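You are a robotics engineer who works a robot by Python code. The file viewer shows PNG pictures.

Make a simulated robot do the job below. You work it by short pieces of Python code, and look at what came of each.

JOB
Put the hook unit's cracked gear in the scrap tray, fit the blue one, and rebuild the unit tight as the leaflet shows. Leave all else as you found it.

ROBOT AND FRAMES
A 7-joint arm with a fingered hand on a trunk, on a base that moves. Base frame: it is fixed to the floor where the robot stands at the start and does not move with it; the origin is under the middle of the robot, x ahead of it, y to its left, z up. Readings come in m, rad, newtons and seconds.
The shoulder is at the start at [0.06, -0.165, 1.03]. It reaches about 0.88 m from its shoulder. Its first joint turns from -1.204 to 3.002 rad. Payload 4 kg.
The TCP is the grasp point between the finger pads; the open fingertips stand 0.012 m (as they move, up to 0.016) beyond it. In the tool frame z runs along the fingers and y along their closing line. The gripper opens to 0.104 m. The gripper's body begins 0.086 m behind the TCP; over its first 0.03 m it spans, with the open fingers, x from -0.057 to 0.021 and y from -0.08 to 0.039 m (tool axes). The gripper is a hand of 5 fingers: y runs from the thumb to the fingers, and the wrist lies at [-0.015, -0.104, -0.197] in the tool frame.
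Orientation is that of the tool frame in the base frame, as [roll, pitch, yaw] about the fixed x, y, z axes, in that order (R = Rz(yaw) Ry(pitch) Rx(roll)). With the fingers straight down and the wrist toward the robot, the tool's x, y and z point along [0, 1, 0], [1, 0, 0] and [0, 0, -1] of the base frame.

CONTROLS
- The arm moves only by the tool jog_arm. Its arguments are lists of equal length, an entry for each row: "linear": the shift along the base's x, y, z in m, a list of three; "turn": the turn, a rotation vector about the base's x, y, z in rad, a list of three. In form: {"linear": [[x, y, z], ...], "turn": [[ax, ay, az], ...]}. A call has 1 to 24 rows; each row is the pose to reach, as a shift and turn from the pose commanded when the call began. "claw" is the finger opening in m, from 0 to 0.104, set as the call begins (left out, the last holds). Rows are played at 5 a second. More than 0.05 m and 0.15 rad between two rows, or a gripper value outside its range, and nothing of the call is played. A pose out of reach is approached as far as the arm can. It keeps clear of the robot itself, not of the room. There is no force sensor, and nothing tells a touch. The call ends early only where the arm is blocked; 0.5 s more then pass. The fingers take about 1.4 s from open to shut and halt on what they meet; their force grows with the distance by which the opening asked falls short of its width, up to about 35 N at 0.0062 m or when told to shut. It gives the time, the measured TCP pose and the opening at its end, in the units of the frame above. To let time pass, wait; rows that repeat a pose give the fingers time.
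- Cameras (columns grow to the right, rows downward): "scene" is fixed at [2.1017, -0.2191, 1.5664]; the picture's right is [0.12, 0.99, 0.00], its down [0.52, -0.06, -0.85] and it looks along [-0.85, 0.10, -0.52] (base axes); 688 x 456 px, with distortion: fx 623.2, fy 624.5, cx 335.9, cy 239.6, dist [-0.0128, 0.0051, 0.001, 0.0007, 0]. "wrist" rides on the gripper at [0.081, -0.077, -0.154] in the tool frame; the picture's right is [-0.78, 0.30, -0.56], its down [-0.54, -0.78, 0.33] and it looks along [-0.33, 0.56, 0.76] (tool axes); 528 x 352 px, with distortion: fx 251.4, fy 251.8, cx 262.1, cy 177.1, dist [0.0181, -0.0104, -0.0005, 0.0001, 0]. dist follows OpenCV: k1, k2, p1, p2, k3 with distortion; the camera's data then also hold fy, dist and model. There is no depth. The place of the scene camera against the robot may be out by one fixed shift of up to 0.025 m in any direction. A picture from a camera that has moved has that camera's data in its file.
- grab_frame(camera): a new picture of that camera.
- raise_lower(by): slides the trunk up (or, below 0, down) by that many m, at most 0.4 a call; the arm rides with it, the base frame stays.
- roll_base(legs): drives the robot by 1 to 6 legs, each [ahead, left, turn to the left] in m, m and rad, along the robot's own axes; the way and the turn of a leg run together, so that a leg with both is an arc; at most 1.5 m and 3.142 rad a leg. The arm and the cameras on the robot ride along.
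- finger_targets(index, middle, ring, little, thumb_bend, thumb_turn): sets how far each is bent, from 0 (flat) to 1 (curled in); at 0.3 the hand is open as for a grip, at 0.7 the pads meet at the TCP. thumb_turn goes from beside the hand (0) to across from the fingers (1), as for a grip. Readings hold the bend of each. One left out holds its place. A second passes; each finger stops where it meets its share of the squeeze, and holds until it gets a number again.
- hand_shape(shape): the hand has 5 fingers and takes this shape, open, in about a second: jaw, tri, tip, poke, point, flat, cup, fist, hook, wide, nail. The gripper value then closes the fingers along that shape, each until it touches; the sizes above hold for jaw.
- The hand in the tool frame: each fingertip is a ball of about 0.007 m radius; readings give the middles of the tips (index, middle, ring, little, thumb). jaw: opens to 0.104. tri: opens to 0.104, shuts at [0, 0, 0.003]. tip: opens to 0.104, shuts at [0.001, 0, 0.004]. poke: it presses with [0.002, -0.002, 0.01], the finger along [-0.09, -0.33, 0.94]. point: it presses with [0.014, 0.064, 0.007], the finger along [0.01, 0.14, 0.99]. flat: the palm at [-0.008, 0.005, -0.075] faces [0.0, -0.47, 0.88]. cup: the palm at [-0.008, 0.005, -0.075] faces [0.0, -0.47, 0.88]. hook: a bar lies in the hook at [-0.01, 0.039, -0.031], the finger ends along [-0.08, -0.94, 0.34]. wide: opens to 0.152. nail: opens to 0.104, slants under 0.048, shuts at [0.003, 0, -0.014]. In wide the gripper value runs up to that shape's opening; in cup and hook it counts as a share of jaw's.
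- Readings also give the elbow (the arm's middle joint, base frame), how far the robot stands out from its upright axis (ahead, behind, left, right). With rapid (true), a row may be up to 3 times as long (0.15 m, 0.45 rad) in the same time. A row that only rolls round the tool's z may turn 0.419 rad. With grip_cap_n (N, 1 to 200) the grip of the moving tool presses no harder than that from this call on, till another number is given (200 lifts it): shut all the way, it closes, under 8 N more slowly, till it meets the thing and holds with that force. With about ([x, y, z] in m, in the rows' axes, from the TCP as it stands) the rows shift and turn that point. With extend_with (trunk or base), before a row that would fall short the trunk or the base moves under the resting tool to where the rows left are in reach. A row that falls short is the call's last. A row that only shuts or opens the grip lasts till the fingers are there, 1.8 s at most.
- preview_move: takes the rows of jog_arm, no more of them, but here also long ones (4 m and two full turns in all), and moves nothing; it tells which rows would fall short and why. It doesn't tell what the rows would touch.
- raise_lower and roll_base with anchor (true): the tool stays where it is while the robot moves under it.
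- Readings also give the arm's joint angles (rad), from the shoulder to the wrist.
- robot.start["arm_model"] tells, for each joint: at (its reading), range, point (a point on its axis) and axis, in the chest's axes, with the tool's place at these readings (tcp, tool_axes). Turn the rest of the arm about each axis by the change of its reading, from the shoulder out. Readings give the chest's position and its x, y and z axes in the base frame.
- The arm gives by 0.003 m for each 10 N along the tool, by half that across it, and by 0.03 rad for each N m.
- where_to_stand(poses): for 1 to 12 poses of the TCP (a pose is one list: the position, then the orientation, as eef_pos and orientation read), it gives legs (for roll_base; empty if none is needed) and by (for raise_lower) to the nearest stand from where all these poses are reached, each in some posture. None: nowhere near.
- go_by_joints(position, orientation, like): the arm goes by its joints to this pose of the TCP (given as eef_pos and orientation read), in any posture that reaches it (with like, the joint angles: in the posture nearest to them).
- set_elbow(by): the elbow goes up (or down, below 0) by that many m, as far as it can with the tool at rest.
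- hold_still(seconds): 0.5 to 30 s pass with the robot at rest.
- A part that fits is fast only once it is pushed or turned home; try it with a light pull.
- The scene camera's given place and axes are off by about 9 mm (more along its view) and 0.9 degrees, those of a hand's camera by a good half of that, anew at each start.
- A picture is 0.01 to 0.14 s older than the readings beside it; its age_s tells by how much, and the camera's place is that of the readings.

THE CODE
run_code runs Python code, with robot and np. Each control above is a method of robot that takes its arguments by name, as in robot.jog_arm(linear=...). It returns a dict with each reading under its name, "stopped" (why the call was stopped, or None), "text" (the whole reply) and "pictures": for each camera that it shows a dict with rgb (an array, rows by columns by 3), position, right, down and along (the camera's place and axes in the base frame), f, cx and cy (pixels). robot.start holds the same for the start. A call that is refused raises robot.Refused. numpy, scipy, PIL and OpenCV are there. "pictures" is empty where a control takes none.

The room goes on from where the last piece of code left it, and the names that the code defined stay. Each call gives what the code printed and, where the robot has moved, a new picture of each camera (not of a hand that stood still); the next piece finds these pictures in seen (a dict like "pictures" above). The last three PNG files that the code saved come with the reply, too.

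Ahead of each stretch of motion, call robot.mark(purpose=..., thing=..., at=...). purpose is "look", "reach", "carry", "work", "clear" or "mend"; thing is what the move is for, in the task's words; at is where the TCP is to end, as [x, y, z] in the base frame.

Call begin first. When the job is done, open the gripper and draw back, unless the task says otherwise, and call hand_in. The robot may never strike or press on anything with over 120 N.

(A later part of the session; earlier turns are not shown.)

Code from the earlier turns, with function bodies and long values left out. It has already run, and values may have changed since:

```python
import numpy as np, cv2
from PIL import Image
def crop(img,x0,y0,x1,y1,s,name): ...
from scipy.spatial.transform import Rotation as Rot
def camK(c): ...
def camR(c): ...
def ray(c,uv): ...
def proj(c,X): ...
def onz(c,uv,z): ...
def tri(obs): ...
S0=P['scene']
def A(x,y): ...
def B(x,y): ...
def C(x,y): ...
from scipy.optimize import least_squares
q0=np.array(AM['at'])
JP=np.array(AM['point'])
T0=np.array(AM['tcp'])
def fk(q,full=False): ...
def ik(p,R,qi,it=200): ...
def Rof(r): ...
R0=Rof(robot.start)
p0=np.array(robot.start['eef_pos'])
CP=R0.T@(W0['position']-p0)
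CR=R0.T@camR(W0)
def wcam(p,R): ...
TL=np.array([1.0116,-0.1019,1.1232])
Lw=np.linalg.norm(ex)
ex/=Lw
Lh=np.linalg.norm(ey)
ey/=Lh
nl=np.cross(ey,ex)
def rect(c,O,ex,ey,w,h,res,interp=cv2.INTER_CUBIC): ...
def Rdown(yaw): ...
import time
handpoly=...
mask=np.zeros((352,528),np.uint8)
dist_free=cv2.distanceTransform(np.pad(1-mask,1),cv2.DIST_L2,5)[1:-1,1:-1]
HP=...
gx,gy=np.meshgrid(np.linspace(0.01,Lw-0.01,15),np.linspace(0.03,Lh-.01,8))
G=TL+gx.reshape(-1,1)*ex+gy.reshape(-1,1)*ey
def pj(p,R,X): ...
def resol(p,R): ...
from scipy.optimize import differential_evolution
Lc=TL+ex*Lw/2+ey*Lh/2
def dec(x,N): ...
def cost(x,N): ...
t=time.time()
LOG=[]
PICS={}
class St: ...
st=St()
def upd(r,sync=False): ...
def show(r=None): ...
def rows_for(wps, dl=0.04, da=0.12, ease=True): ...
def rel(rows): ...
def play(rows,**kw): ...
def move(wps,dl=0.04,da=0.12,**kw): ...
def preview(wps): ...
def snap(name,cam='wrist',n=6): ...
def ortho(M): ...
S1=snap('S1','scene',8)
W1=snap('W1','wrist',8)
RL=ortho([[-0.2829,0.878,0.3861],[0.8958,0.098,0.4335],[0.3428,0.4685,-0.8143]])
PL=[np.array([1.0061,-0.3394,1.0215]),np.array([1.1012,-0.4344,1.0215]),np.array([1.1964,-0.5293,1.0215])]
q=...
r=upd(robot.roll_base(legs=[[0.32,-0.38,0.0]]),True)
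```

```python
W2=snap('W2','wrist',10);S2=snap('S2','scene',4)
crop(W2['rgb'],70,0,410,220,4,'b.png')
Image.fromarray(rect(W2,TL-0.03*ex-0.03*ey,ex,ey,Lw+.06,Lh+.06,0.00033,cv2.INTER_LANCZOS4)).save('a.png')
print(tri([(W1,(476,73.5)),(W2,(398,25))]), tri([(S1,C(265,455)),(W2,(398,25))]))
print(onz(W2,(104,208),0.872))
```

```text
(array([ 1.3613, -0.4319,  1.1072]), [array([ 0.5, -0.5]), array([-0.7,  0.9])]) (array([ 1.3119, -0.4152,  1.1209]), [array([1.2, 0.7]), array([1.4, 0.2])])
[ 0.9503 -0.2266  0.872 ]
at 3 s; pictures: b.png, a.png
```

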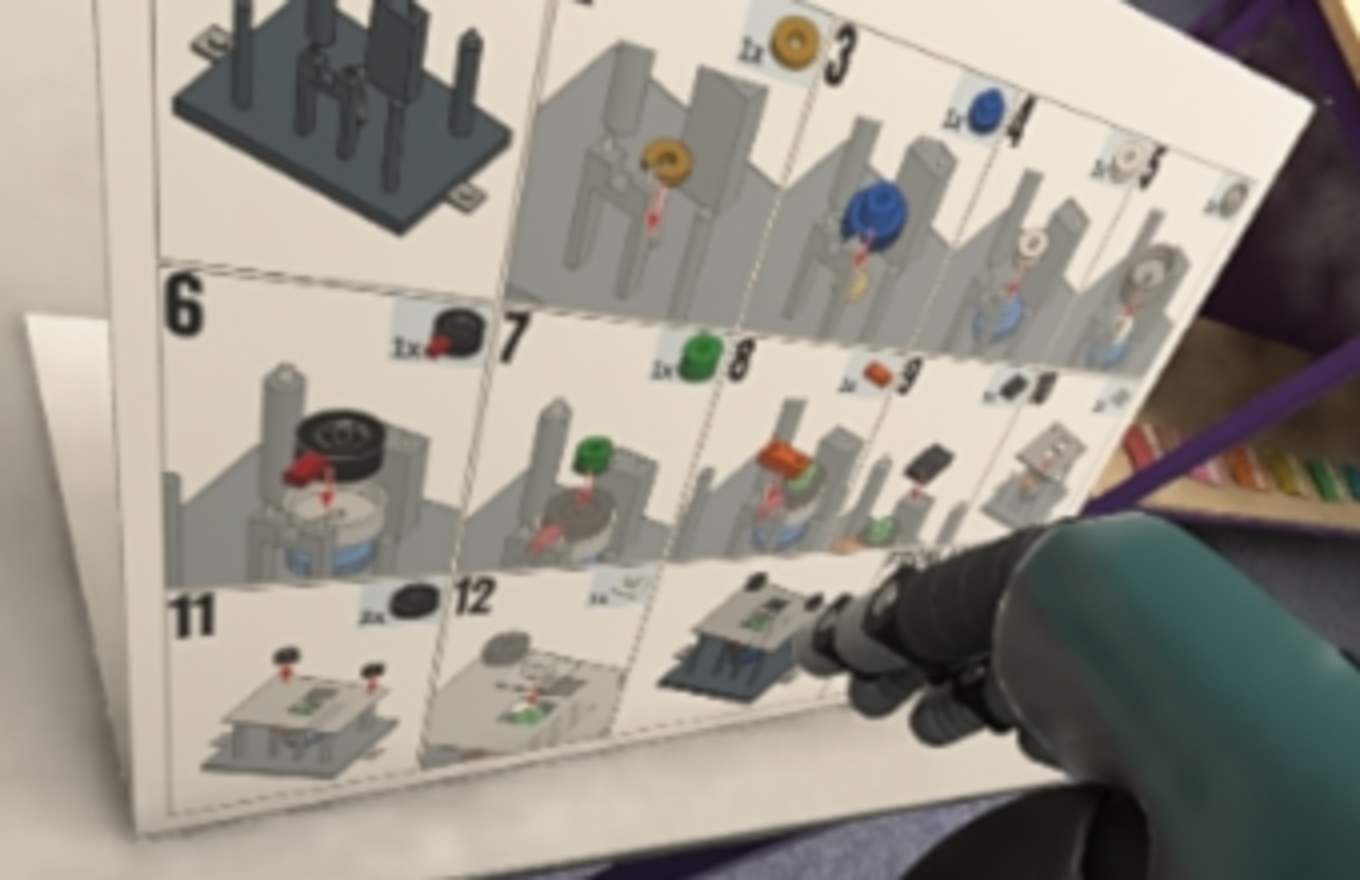

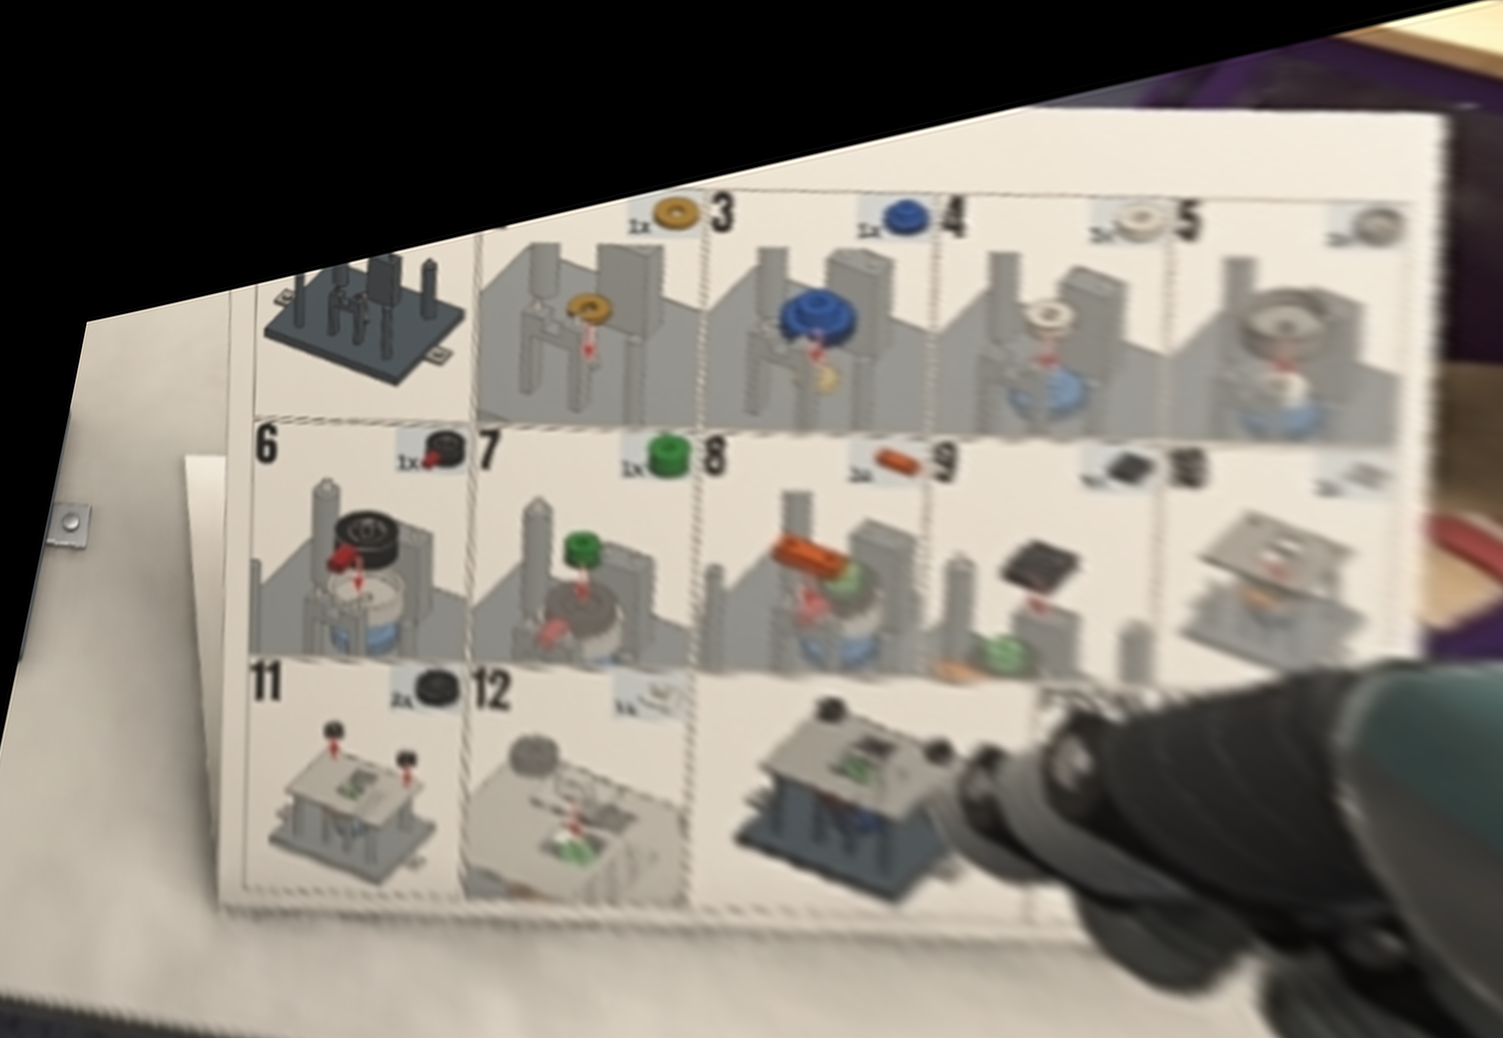

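```python
def B2(x,y): return (70+x/4-0.5,y/4-0.5)
def A1(x,y): return (340+x/6-0.5,30+y/6-0.5)
# grid nodes (col,row)
g2={(0,1):B2(160,263),(0,2):B2(165,589),(0,3):B2(169,815),(1,1):B2(502,302),(1,2):B2(451,570),(1,3):B2(419,768),(2,1):B2(740,328),(2,2):B2(664,560),(2,3):B2(612,738),(2,0):B2(832,15),(3,0):B2(1018,87),(3,1):B2(907,350),(5,0):B2(1257,180),(4,0):B2(1152,138)}
g1={(0,0):A1(437,218),(0,1):A1(266,470),(5,0):A1(765,327),(1,1):A1(372,472),(1,0):A1(522,248)}
def model(x):
    Rm=Rot.from_euler('z',x[3]).as_matrix();e1=Rm@np.array([0,-1,0.]);e2=Rm@np.array([-np.sin(x[4]),0,-np.cos(x[4])]);return x[:3],e1,e2
def res(x):
    O,e1,e2=model(x);out=[]
    for c,g in((W2,g2),(W1,g1)):
        for (i,j),uv in g.items(): out+=list(proj(c,O+i*x[5]*e1+j*x[6]*e2)[0]-uv)
    return np.array(out)
o=least_squares(res,[1.0,-0.13,1.09,0.75,0.5,0.08,0.08],loss='soft_l1');print(o.x,np.round(res(o.x),1))
GO,ex,ey=model(o.x);nl=np.cross(ey,ex);CW,CH=o.x[5:7];print(GO,ex,ey,nl,np.degrees(o.x[3:5]))
def onplane(c,uv,O,n):
    o_,d=ray(c,uv);return o_+d*((O-o_)@n)/(d@n)
for c,uv in((W1,B(1112,90)),(W1,(476,73.5)),(W2,(398,25)),(W2,(104,208)),(S1,C(657,271)),(S1,C(265,455))): print(onplane(c,uv,GO,nl))
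```

```text
[ 1.0588 -0.1397  1.0834  0.7569  0.5268  0.0803  0.0869] [-0.8 -0.3  0.2 -0.1  0.6 -0.2 -0.5  0.2  0.9  0.5  0.5  0.2 -1.1  0.7  0.2 -0.  -0.4 -0.8  0.2  0.1 -0.2  0.1  0.2  0.2 -0.4 -0.1  0.1  0.4 -0.3
 -0.5  0.4 -0.2  1.1 -0.5 -0.7  0.4  1.  -0.5]
[ 1.0588 -0.1397  1.0834] [ 0.6866 -0.727   0.    ] [-0.3655 -0.3452 -0.8644] [-0.6284 -0.5936  0.5028] [43.3652 30.1824]
[ 1.0655 -0.1243  1.11  ]
[ 1.3439 -0.4206  1.1082]
[ 1.3531 -0.4284  1.1105]
[ 0.9548 -0.2252  0.8526]
[ 1.095  -0.1138  1.1592]
[ 1.362  -0.4041  1.1504]
at 3 s; pictures: none, as the robot has not moved
```

```python
def clear_leaf(p,R): return ((p+HP@R.T-GO)@nl).min()
pA=np.array([1.085,-0.415,1.03])
RB=Rot.from_euler('z',-0.25).as_matrix()@RL
print(clear_leaf(pA,RL),clear_leaf(PL[2],RB))
preview([(pA,RL),(PL[2],RB)])
robot.mark(purpose='look',thing='leaflet',at=[float(x) for x in pA])
move([(pA,RL)])
W3=snap('W3','wrist',10)
Image.fromarray(rect(W3,GO-0.03*ex-0.04*ey,ex,ey,0.46,0.33,0.0003,cv2.INTER_LANCZOS4)).save('a.png')
```

```text
0.07799112648637507 0.07734814962265911
every row is in reach
fingertips at the last pose, as now bent (base frame): [[1.248, -0.528, 1.05], [1.25, -0.544, 1.043], [1.249, -0.561, 1.041], [1.239, -0.581, 1.05], [1.145, -0.52, 0.994]]
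t 5.7 stop None pos [1.0849, -0.4122, 1.0293] err mm [-0.1  2.8 -0.7] rot err [-0.002  0.003 -0.   ] gap 0.1038 q [1.611, 0.567, -1.297, 1.307, -2.025, 0.73, -2.347] elbow [0.6777, -0.7115, 1.0485] chest [0.3244, -0.3827, 1.0294]
at 6 s; pictures: scene, wrist, a.png
```

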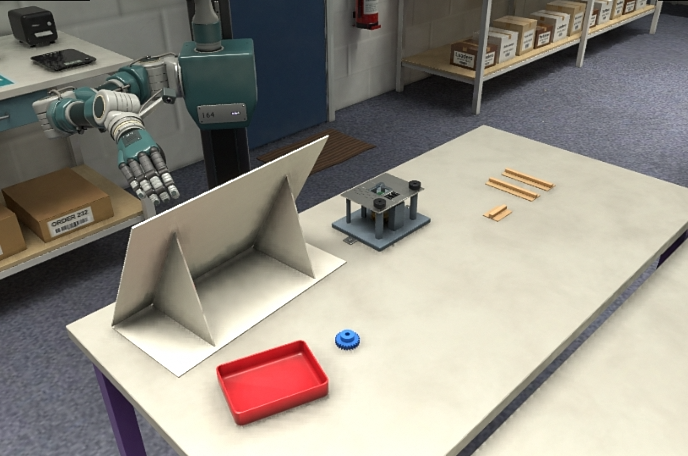

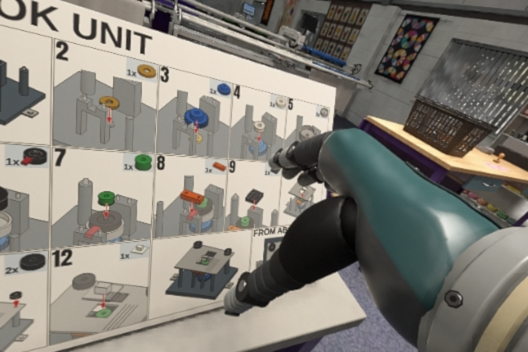

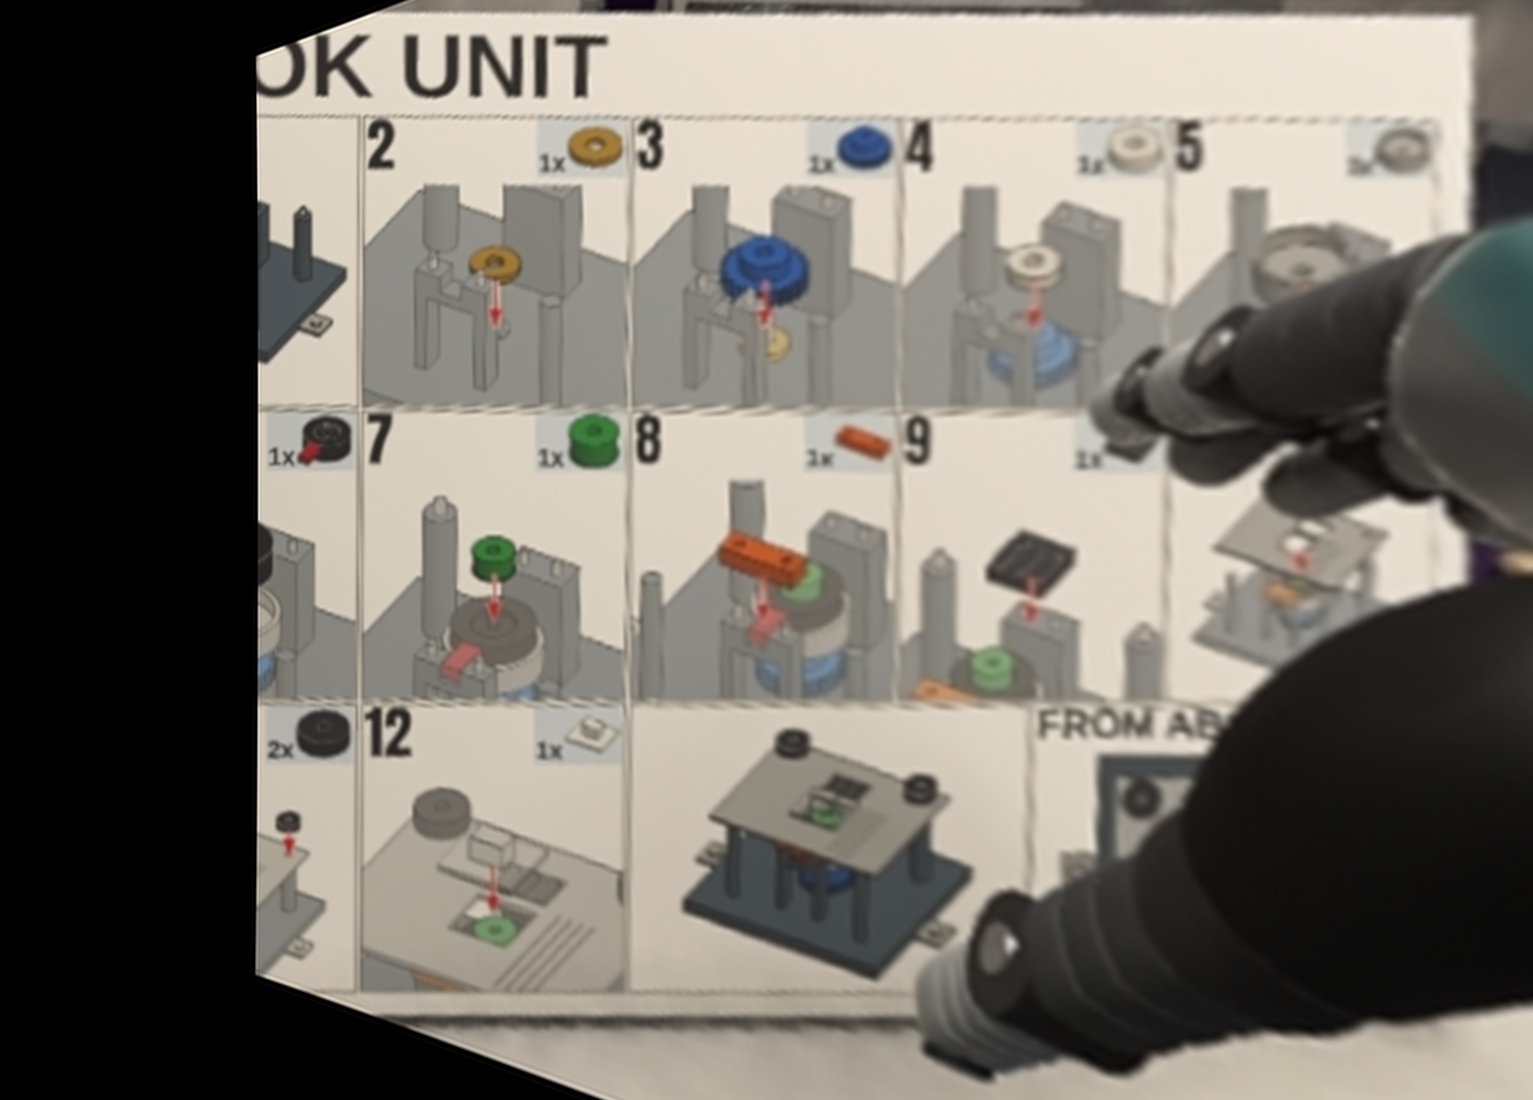

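```python
gx,gy=np.meshgrid(np.linspace(3.1,4.9,6)*CW,np.linspace(0.1,2.9,8)*CH);G=GO+gx.reshape(-1,1)*ex+gy.reshape(-1,1)*ey
chest=np.array(st.r['chest position']);qn=np.array(st.r['joint angles'])
def cost(x):
    R=Rot.from_rotvec(x[3:6]).as_matrix()@RB;p=PL[2]+x[:3]
    r=resol(p,R)
    w=p+R@np.array([-.015,-.104,-.197])-(chest+JP[1])
    return np.mean(1/(r+0.15))+50*abs(min(clear_leaf(p,R)-0.04,0))+0.1*np.linalg.norm(x[3:6])+20*max(np.linalg.norm(w)-0.62,0)
o=differential_evolution(cost,[(-.1,.1)]*3+[(-.4,.4)]*3,seed=0,maxiter=80,popsize=12,polish=False)
pB=PL[2]+o.x[:3];RB2=Rot.from_rotvec(o.x[3:6]).as_matrix()@RB
print(o.x,pB,np.round(resol(pB,RB2).reshape(8,6),1),clear_leaf(pB,RB2))
preview([(pB,RB2)])
```

```text
[-0.0108 -0.0078 -0.0368  0.0607 -0.0842  0.0372] [ 1.1856 -0.5371  0.9847] [[1.  1.2 1.  0.9 0.8 0.7]
 [1.4 1.2 1.1 1.  0.8 0.8]
 [1.4 1.2 1.1 1.  0.9 0.8]
 [1.4 1.3 1.1 1.  0.9 0.8]
 [1.4 1.3 1.1 1.  0.9 0.8]
 [1.4 1.2 1.1 1.  0.9 0.8]
 [1.3 1.2 1.  0.9 0.8 0.7]
 [1.2 1.1 1.  0.9 0.8 0.7]] 0.0758662854579752
every row is in reach
fingertips at the last pose, as now bent (base frame): [[1.234, -0.536, 1.017], [1.238, -0.551, 1.01], [1.238, -0.568, 1.007], [1.228, -0.589, 1.014], [1.137, -0.527, 0.953]]
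at 6 s; pictures: scene, wrist
```

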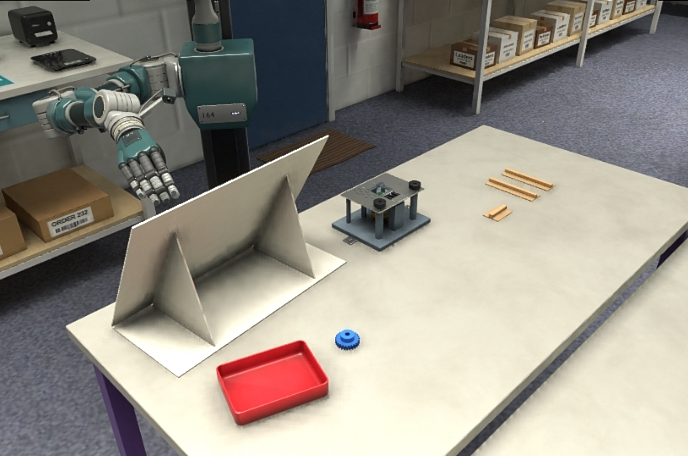

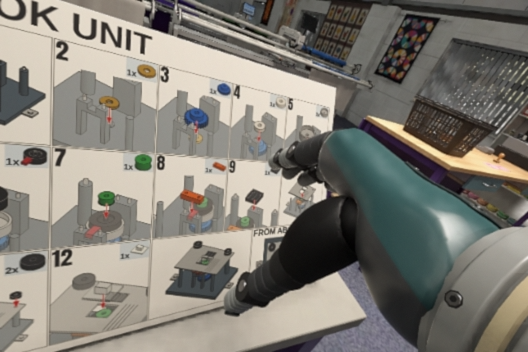

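```python
pB2=np.array([1.21,-0.53,0.99])
print(clear_leaf(pB2,RB2),np.round(resol(pB2,RB2).reshape(8,6),1))
rr=preview([(pB2,RB2)])
if 'every row' not in rr['text']: pB2=pB
robot.mark(purpose='look',thing='leaflet',at=[float(x) for x in pB2])
move([(pB2,RB2)])
W4=snap('W4','wrist',12)
Image.fromarray(rect(W4,GO+0.16*ex-0.01*ey,ex,ey,0.26,0.28,0.0002,cv2.INTER_LANCZOS4)).save('a.png')
```

```text
0.05897895857318774 [[0.  1.3 1.2 1.  0.9 0.8]
 [0.  1.4 1.2 1.1 0.9 0.8]
 [0.  1.4 1.2 1.1 1.  0.8]
 [0.4 1.4 1.3 1.1 1.  0.9]
 [1.5 1.4 1.2 1.1 1.  0.9]
 [1.5 1.3 1.2 1.1 0.9 0.8]
 [1.4 1.3 1.1 1.  0.9 0.8]
 [0.  0.  1.1 0.9 0.8 0.2]]
every row is in reach
fingertips at the last pose, as now bent (base frame): [[1.259, -0.529, 1.022], [1.262, -0.544, 1.015], [1.262, -0.561, 1.012], [1.252, -0.582, 1.019], [1.161, -0.52, 0.958]]
t 7.5 stop None pos [1.21, -0.5284, 0.9899] err mm [ 0.   1.6 -0.1] rot err [0.001 0.006 0.   ] gap 0.1038 q [1.546, 0.391, -1.232, 0.648, -1.801, 0.463, -2.773] elbow [0.7054, -0.6583, 1.0307] chest [0.3249, -0.3828, 1.0294]
at 7 s; pictures: scene, wrist, a.png
```

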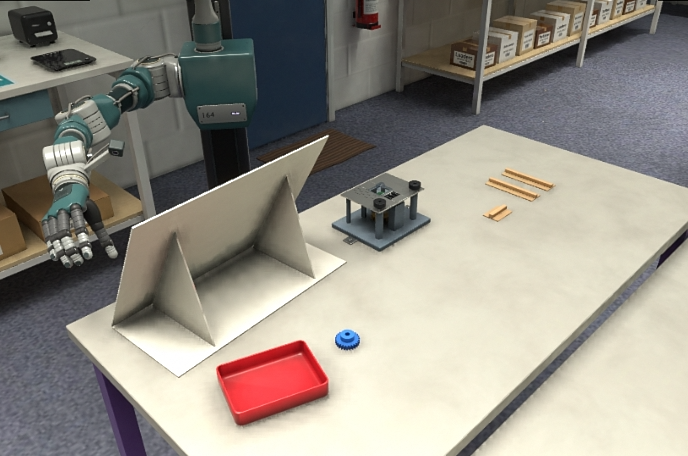

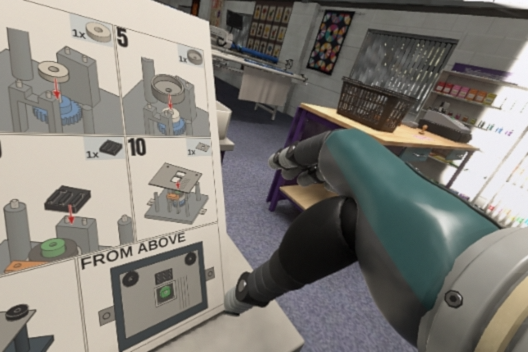

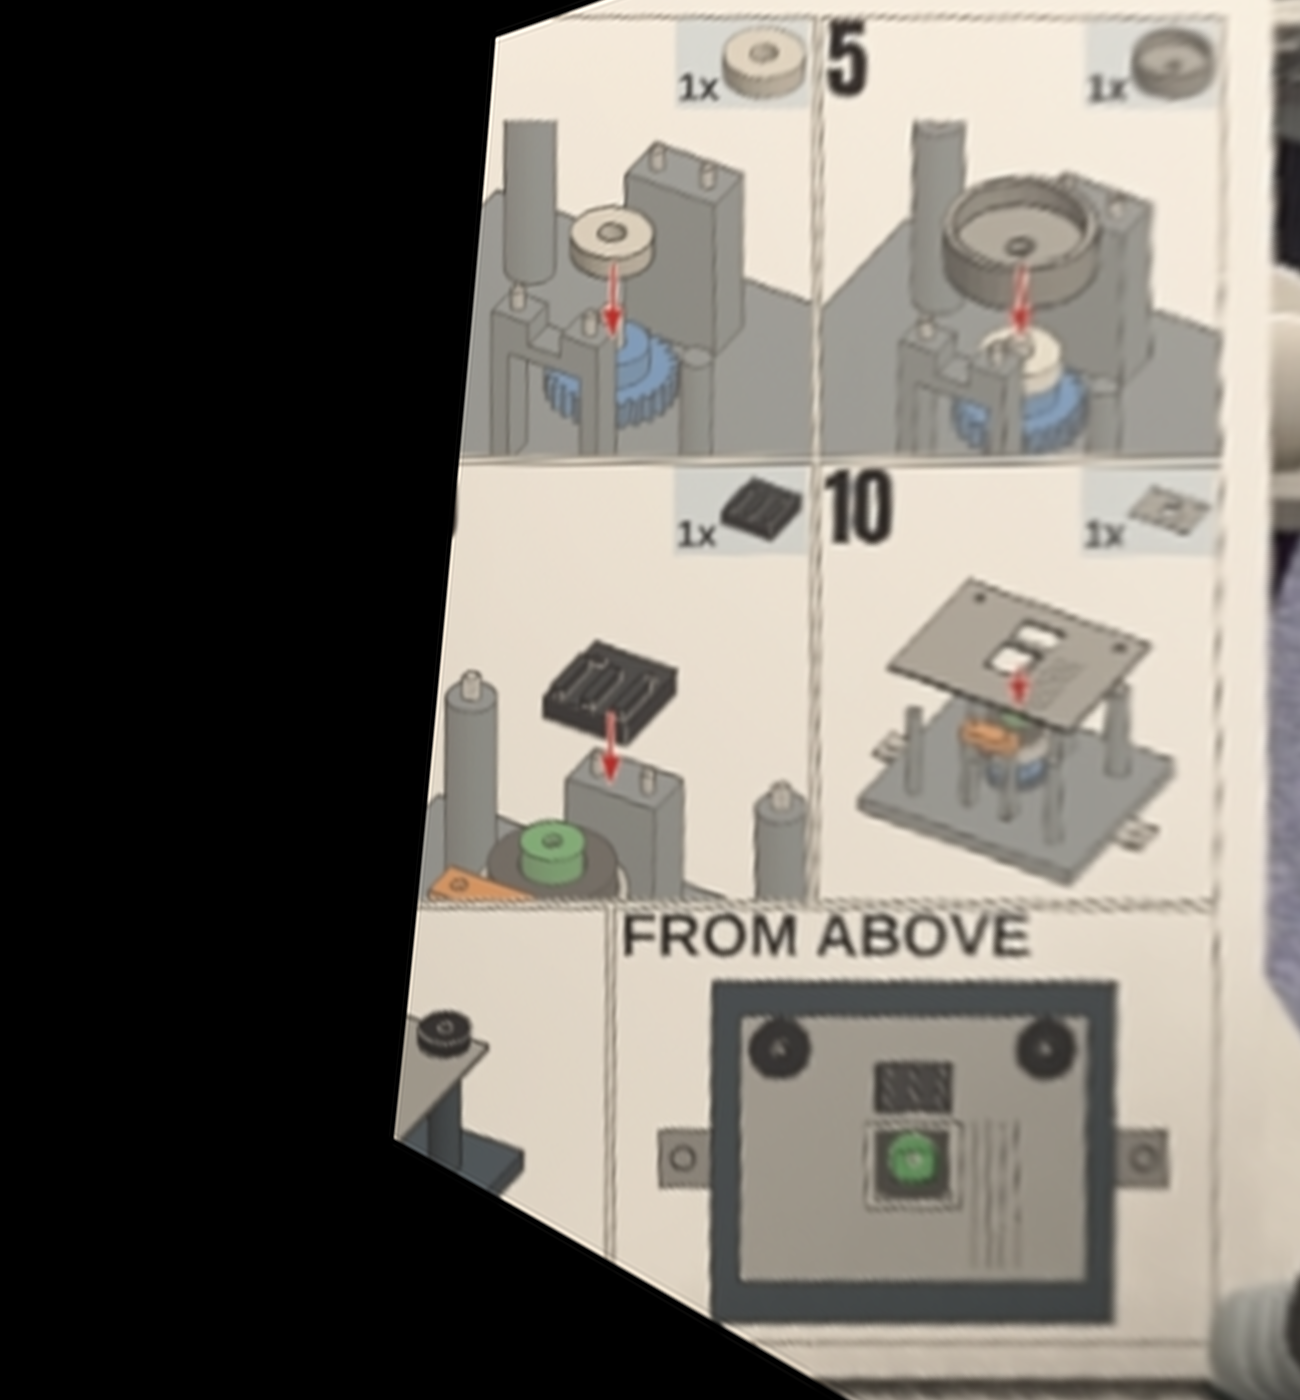

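```python
S4=snap('S4','scene',8)
def overlay(c,box,s,pts=(),circles=(),lines=(),name=None,gain=1.0,grid=None):
    x0,y0,x1,y1=box
    im=np.clip(255*(c['rgb'][y0:y1,x0:x1]/255.)**(1/gain),0,255).astype('u1')
    im=cv2.resize(im,None,fx=s,fy=s,interpolation=cv2.INTER_CUBIC)
    f=lambda uv:(int(round(((uv[0]-x0+.5)*s-.5)*16)),int(round(((uv[1]-y0+.5)*s-.5)*16)))
    for uv in pts: cv2.circle(im,f(uv),32,(255,0,0),-1,cv2.LINE_AA,4)
    for uv,r in circles: cv2.circle(im,f(uv),int(r*s*16),(255,255,0),1,cv2.LINE_AA,4)
    for L in lines: cv2.polylines(im,[np.array([f(uv) for uv in L],np.int32)],False,(255,0,255),1,cv2.LINE_AA,4)
    if grid:
        for x in range((x0//grid+1)*grid,x1,grid):
            X=int((x-x0+.5)*s);cv2.line(im,(X,0),(X,8),(255,255,0),1);cv2.putText(im,str(x),(X-12,20),0,0.4,(255,255,0),1)
        for y in range((y0//grid+1)*grid,y1,grid):
            Y=int((y-y0+.5)*s);cv2.line(im,(0,Y),(8,Y),(255,255,0),1);cv2.putText(im,str(y),(10,Y+4),0,0.4,(255,255,0),1)
    if name: Image.fromarray(im).save(name)
    return im
def tipsw(c): return c['tcp']+np.array(c['tips'])@c['R'].T
def tipc(c):
    T=tipsw(c);return [(uv,0.007*c['f']/((t-c['position'])@c['along'])) for uv,t in zip(proj(c,T),T)]
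overlay(W4,(205,130,345,330),6,circles=tipc(W4),name='a.png',gain=1.5)
a=overlay(S4,(35,200,135,280),8,circles=tipc(S4),gain=1.2)
b=overlay(S2,(160,100,260,180),8,circles=tipc(S2),gain=1.2)
c=overlay(S1,(320,30,420,110),8,circles=tipc(S1),gain=1.2)
Image.fromarray(np.vstack([np.hstack([a,b]),np.hstack([c,c*0])])).save('b.png')
for c in (W1,W2,W3,W4): print(c['R'].T@(c['position']-c['tcp']),(c['R'].T@camR(c)).T.ravel())
```

```text
[ 0.0817 -0.0796 -0.156 ] [-0.7751  0.298  -0.5572 -0.5367 -0.7758  0.3318 -0.3334  0.5562  0.7612]
[ 0.0829 -0.0768 -0.1561] [-0.7752  0.2987 -0.5567 -0.5367 -0.7761  0.331  -0.3332  0.5554  0.762 ]
[ 0.0823 -0.0775 -0.157 ] [-0.7766  0.2966 -0.5557 -0.5346 -0.7769  0.3325 -0.3331  0.5553  0.762 ]
[ 0.0817 -0.0777 -0.156 ] [-0.7764  0.2961 -0.5563 -0.5349 -0.7763  0.3334 -0.3332  0.5564  0.7611]
at 7 s; pictures: a.png, b.png
```

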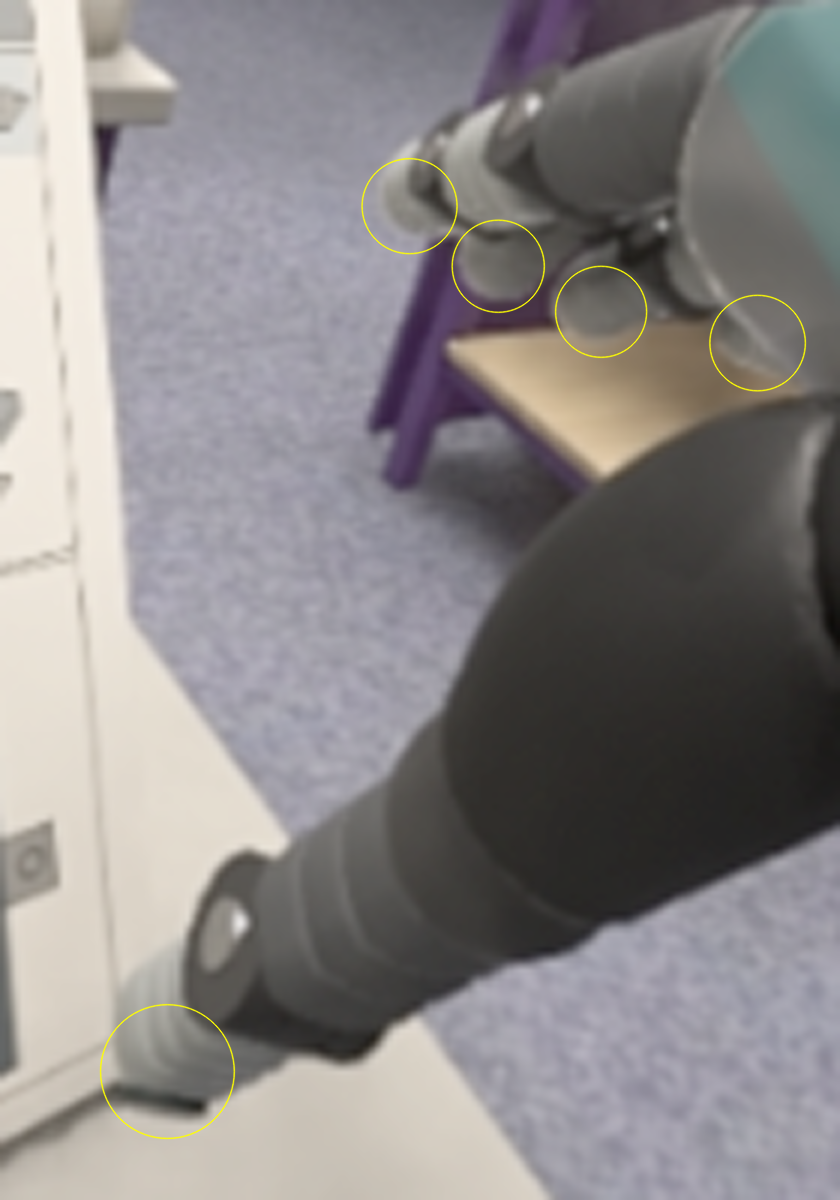

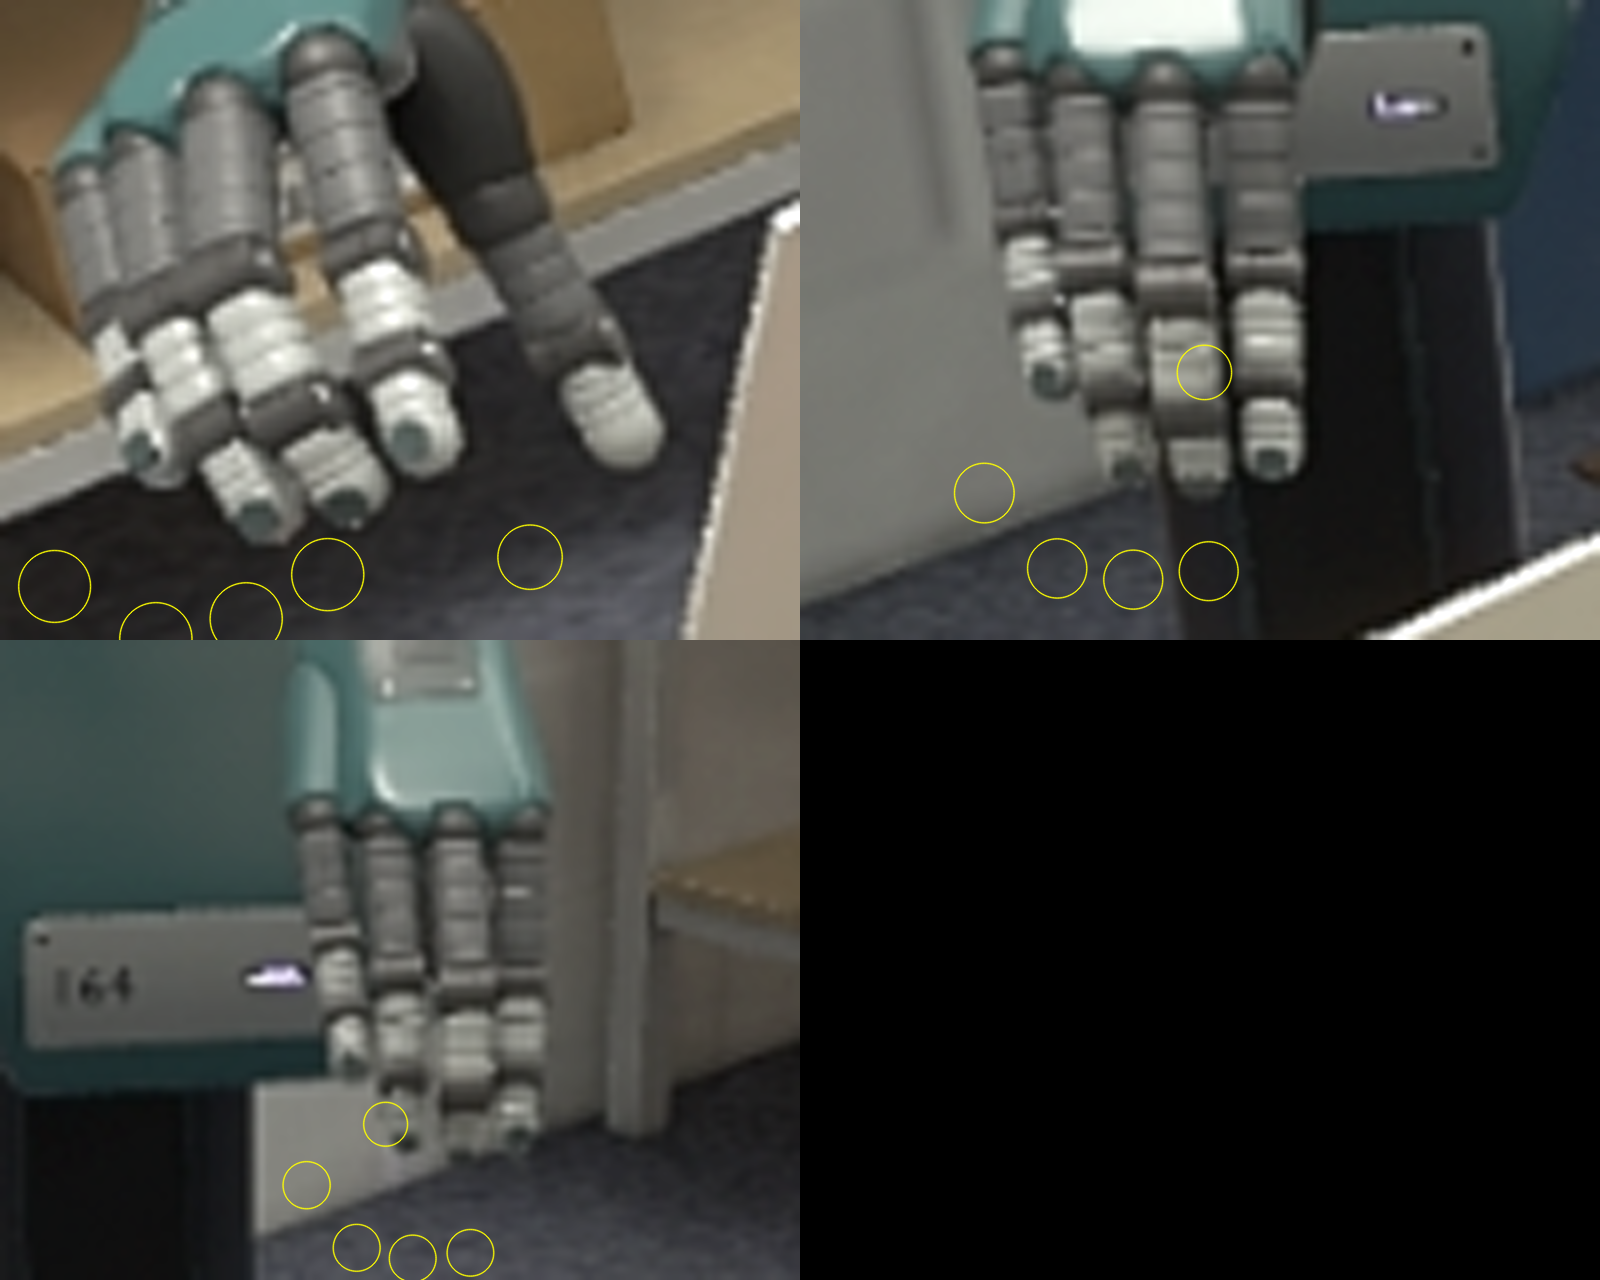

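```python
res_=0.0005;O_=GO-0.02*ex-0.04*ey
def rg(c):
    c2=dict(c);im=rect(c,O_,ex,ey,0.44,0.32,res_);c2['rgb']=((1-cv2.dilate(mask,np.ones((9,9),'u1')))*255).astype('u1');m=rect(c2,O_,ex,ey,0.44,0.32,res_)>250
    return cv2.GaussianBlur(cv2.cvtColor(im,cv2.COLOR_RGB2GRAY).astype('f4'),(0,0),1.2),m
RG={k:rg(PICS[k]) for k in('W2','W3','W4')}
def subpix(r):
    y,x=np.unravel_index(r.argmax(),r.shape)
    if not(0<x<r.shape[1]-1 and 0<y<r.shape[0]-1): return None
    dx=0.5*(r[y,x-1]-r[y,x+1])/(r[y,x-1]-2*r[y,x]+r[y,x+1]);dy=0.5*(r[y-1,x]-r[y+1,x])/(r[y-1,x]-2*r[y,x]+r[y+1,x])
    return x+dx,y+dy,r[y,x]
LM=[]
for ka,kb in(('W3','W2'),('W3','W4'),('W4','W2')):
    a,ma=RG[ka];b,mb=RG[kb];h=18;sr=22
    cs=cv2.goodFeaturesToTrack(a,200,0.02,28,mask=cv2.erode((ma&mb).astype('u1'),np.ones((61,61),'u1')),blockSize=15)
    for x,y in cs[:,0].astype(int):
        if min(x,y)<h+sr or x>a.shape[1]-h-sr-1 or y>a.shape[0]-h-sr-1: continue
        s=subpix(cv2.matchTemplate(b[y-h-sr:y+h+sr+1,x-h-sr:x+h+sr+1],a[y-h:y+h+1,x-h:x+h+1],cv2.TM_CCOEFF_NORMED))
        if s and s[2]>0.9:
            LM.append((ka,proj(PICS[ka],O_+res_*(x*ex+y*ey))[0],kb,proj(PICS[kb],O_+res_*((x+s[0]-sr)*ex+(y+s[1]-sr)*ey))[0]))
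print(len(LM),[sum(1 for m in LM if (m[0],m[2])==k) for k in(('W3','W2'),('W3','W4'),('W4','W2'))])
CPm=np.mean([c['R'].T@(c['position']-c['tcp']) for c in(W1,W2,W3,W4)],0);CRm=ortho(np.mean([c['R'].T@camR(c) for c in(W1,W2,W3,W4)],0))
def corr(c,x,src='cam'):
    c2=dict(c)
    if src=='eef': M=c['R']@CRm;pos=c['tcp']+c['R']@CPm
    else: M=camR(c);pos=np.array(c['position'])
    M2=M@Rot.from_rotvec(x[3:6]).as_matrix();c2.update(position=pos+M@x[:3],right=M2[:,0],down=M2[:,1],along=M2[:,2]);return c2
def rays(c,uv):
    p=cv2.undistortPoints(np.array(uv,float).reshape(-1,1,2),camK(c),np.array(c['dist'],float))[:,0]
    return np.c_[p,np.ones(len(p))]@camR(c).T
def leafres(cams,pl):
    n=Rot.from_rotvec(pl[1]*ex+pl[2]*ey).apply(nl);O=GO+pl[0]*nl;out=[]
    for k in(('W3','W2'),('W3','W4'),('W4','W2')):
        ms=[m for m in LM if (m[0],m[2])==k]
        if not ms: continue
        d=rays(cams[k[0]],[m[1] for m in ms]);o=cams[k[0]]['position'];X=o+d*(((O-o)@n)/(d@n))[:,None]
        out.append((proj(cams[k[1]],X)-np.array([m[3] for m in ms])).ravel())
    return np.concatenate(out)
for src in('cam','eef'):
    f=lambda x:np.r_[leafres({k:corr(PICS[k],x,src) for k in RG},x[6:])/0.3,x[:3]/0.003,x[3:6]/0.006]
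    o=least_squares(f,np.zeros(9),loss='soft_l1');print(src,o.x,np.sqrt(np.mean(o.fun[:-6]**2))*0.3,np.median(np.abs(o.fun[:-6]))*.3)
```

```text
115 [74, 12, 29]
cam [ 0.0004  0.0001 -0.0065 -0.0131  0.009  -0.0164  0.0056 -0.0152 -0.0018] 0.1248914842785949 0.07745172830379944
eef [-0.001  -0.0037 -0.0065 -0.0125  0.0137 -0.0187  0.0047 -0.0166  0.0002] 0.1442866576173787 0.09100526607909387
at 7 s; pictures: none, as the robot has not moved
```

```python
def cp(x0,y0,s): return lambda x,y:(x0+(x+.5)/s-.5,y0+(y+.5)/s-.5)
f4=cp(35,200,8);f2=cp(160,100,8);f1=cp(320,30,8);fw=cp(205,130,6)
STIP=[(tipsw(S4)[i],f4(*uv)) for i,uv in enumerate([(415,430),(345,485),(255,505),(150,450),(622,428)])]+[(tipsw(S2)[i],f2(*uv)) for i,uv in enumerate([(472,450),(397,468),(326,458),(247,370)])]+[(tipsw(S1)[i],f1(*uv)) for i,uv in enumerate([(517,485),(467,492),(405,488),(350,418)])]
WTIP=[('W4',i,fw(*uv)) for i,uv in((0,(425,190)),(1,(510,243)),(2,(607,290)),(4,(180,1040)))]
TIE={'nutL':[('S1',A(760,268)),('W1',B(338,192))],'nutR':[('S1',A(478,410)),('W1',B(550,246))],
'cFL':[('S1',A(833,312)),('W1',B(277,177))],'cNL':[('S1',A(530,183)),('W1',B(350,452))],'cNR':[('S1',A(167,358)),('W1',B(620,473))],
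'bFL':[('S1',A(885,550)),('W1',B(148,262))],'gear':[('S1',C(695,668)),('W1',B(668,168))],
'lTL':[('S1',C(657,271)),('W1',B(1112,90))],'lTR':[('S1',C(265,455)),('W1',A1(826,266)),('W2',B2(1313,105)),('W3',(335,88))],
'tabR':[('S1',A(243,712)),('W2',(16,104))],
'table1':[('S1',C(133,655)),('W3',(368,317)),('W4',(304,342))]}
def cams_of(x):
    return {k:(corr(c,x[:6]) if k[0]=='W' else corr(c,x[9:15])) for k,c in PICS.items()}
def f(x):
    cs=cams_of(x)
    out=[leafres(cs,x[6:9])/0.4,x[:3]/0.003,x[3:6]/0.007,x[9:12]/0.015,x[12:15]/0.012]
    out+=[(proj(cs['S1'],X)[0]-uv)/1.0 for X,uv in STIP]
    out+=[(proj(cs[k],tipsw(PICS[k])[i])[0]-uv)/1.5 for k,i,uv in WTIP]
    for j,(n,ob) in enumerate(TIE.items()):
        out+=[(proj(cs[k],x[15+3*j:18+3*j])[0]-uv)/0.7 for k,uv in ob]
    return np.concatenate(out)
x0=np.r_[np.zeros(15),np.concatenate([tri([(PICS[k],uv) for k,uv in ob])[0] for ob in TIE.values()])]
o=least_squares(f,x0,loss='soft_l1',x_scale=0.01);X=o.x;print(X[:6],X[6:9],X[9:15])
XW=X[:6].copy();XS=X[9:15].copy();cs=cams_of(X)
for n,ob in TIE.items(): print(n,*tri([(cs[k],uv) for k,uv in ob]))
print([np.round(proj(cs['S1'],X_)[0]-uv,1) for X_,uv in STIP]);print([np.round(proj(cs[k],tipsw(PICS[k])[i])[0]-uv,1) for k,i,uv in WTIP])
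```

```text
[-0.0032  0.0022 -0.0073 -0.0064  0.0072 -0.0144] [ 0.0053 -0.0071 -0.0049] [ 0.0148  0.0185 -0.0157 -0.0132 -0.0232  0.0139]
nutL [0.949  0.0734 0.9433] [array([ 0.3, -0. ]), array([0.2, 0.3])]
nutR [ 1.0191 -0.015   0.9449] [array([0.3, 0. ]), array([0.2, 0.2])]
cFL [0.9508 0.0933 0.9294] [array([ 0.1, -0. ]), array([0.1, 0.1])]
cNL [0.8618 0.025  0.9301] [array([-0.2, -0. ]), array([-0.2, -0.2])]
cNR [ 0.9545 -0.0884  0.9316] [array([0.2, 0.1]), array([0.1, 0.1])]
bFL [0.9542 0.1109 0.8555] [array([ 0.1, -0. ]), array([0.1, 0.1])]
gear [ 1.3218 -0.1186  0.8612] [array([0.8, 0.1]), array([0.3, 0.3])]
lTL [ 1.0611 -0.1202  1.1133] [array([-0.2, -0.1]), array([-0.2, -0.1])]
lTR [ 1.3481 -0.4249  1.1136] [array([-0.2,  0.4]), array([-0.5,  0.7]), array([ 0.7, -0.8]), array([-0.3, -0.8])]
tabR [ 1.0067 -0.077   0.8511] [array([-0.6,  0.3]), array([-1.3, -0.8])]
table1 [ 1.2186 -0.6172  0.8465] [array([-1.3, -0.5]), array([-2. , -0.4]), array([0.4, 0.2])]
[array([1. , 0.9]), array([-0. , -0.4]), array([ 0.4, -0.4]), array([1.2, 0.4]), array([0.1, 0. ]), array([-0.4,  0.1]), array([-0.2, -1. ]), array([-0.7, -1. ]), array([0.1, 0.8]), array([0.2, 0.2]), array([-0.8,  0.1]), array([-0. , -0.6]), array([0.5, 0.5])]
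[array([-1.1, -0.9]), array([-1.2,  0.3]), array([-0.9,  0.1]), array([ 0.5, -6.4])]
at 7 s; pictures: none, as the robot has not moved
```

```python
def CC(k):
    c=PICS[k] if isinstance(k,str) else k
    return corr(c,XW if c['f']<400 else XS)
ZT=0.848
s=CC('S1')
tc=[onz(s,uv,ZT) for uv in(C(133,655),C(968,250),C(1376,378),C(915,910))];print(tc)
print([onz(CC('W1'),uv,ZT) for uv in((0,234),(320,189))],[onz(CC('W2'),uv,ZT) for uv in((0,250),(280,208))])
d=tc[0]-tc[1];TH=np.arctan2(d[1],d[0])+np.pi/2;print(np.degrees(TH))
EV=np.array([np.cos(TH),np.sin(TH),0]);EU=np.array([np.sin(TH),-np.cos(TH),0]);EZ=np.array([0,0,1.])
def uvz(p): return np.array([p@EU,p@EV,p[2]])
def xyz(u,v,z): return u*EU+v*EV+z*EZ
def topmap(c,u0,u1,v0,v1,z,res,step=0.05,gain=1):
    im=rect(c,xyz(u0,v1,z),EU,-EV,u1-u0,v1-v0,res)
    im=np.clip(255*(im/255.)**(1/gain),0,255).astype('u1').copy()
    for u in np.arange(np.ceil(u0/step)*step,u1,step):
        x=int(round((u-u0)/res));cv2.line(im,(x,0),(x,10),(255,0,255),1);cv2.putText(im,'%.3g'%u,(x-14,22),0,0.4,(255,0,255),1)
    for v in np.arange(np.ceil(v0/step)*step,v1,step):
        y=int(round((v1-v)/res));cv2.line(im,(0,y),(10,y),(255,0,255),1);cv2.putText(im,'%.3g'%v,(12,y+4),0,0.4,(255,0,255),1)
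    return im
Image.fromarray(topmap(s,-0.15,1.35,0.5,1.25,ZT,0.001)).save('a.png')
Image.fromarray(topmap(CC('W1'),-0.15,1.35,0.5,1.25,ZT,0.001)).save('b.png')
for n,ob in TIE.items(): print(n,uvz(tri([(CC(k),uv) for k,uv in ob])[0]))
print(uvz(np.array([*st.r['robot x, y, heading'][:2],0])))
```

```text
[array([ 1.2223, -0.6135,  0.848 ]), array([0.4225, 0.3996, 0.848 ]), array([0.8921, 0.7553, 0.848 ]), array([1.5763, 0.0017, 0.848 ])]
[array([0.5557, 0.2169, 0.848 ]), array([ 0.8804, -0.1867,  0.848 ])] [array([ 0.8638, -0.1726,  0.848 ]), array([ 1.0976, -0.4777,  0.848 ])]
38.28566711828176
nutL [0.5304 0.7903 0.9433]
nutR [0.6432 0.7907 0.9449]
cFL [0.5159 0.8041 0.9294]
cNL [0.5143 0.6919 0.9301]
cNR [0.6608 0.6945 0.9316]
bFL [0.5041 0.8177 0.8555]
gear [0.912  0.964  0.8612]
lTL [0.7517 0.7584 1.1133]
lTR [1.1688 0.7949 1.1136]
tabR [0.6842 0.7424 0.8511]
table1 [1.2395 0.5741 0.8465]
[0.4959 0.0159 0.    ]
at 7 s; pictures: a.png, b.png
```

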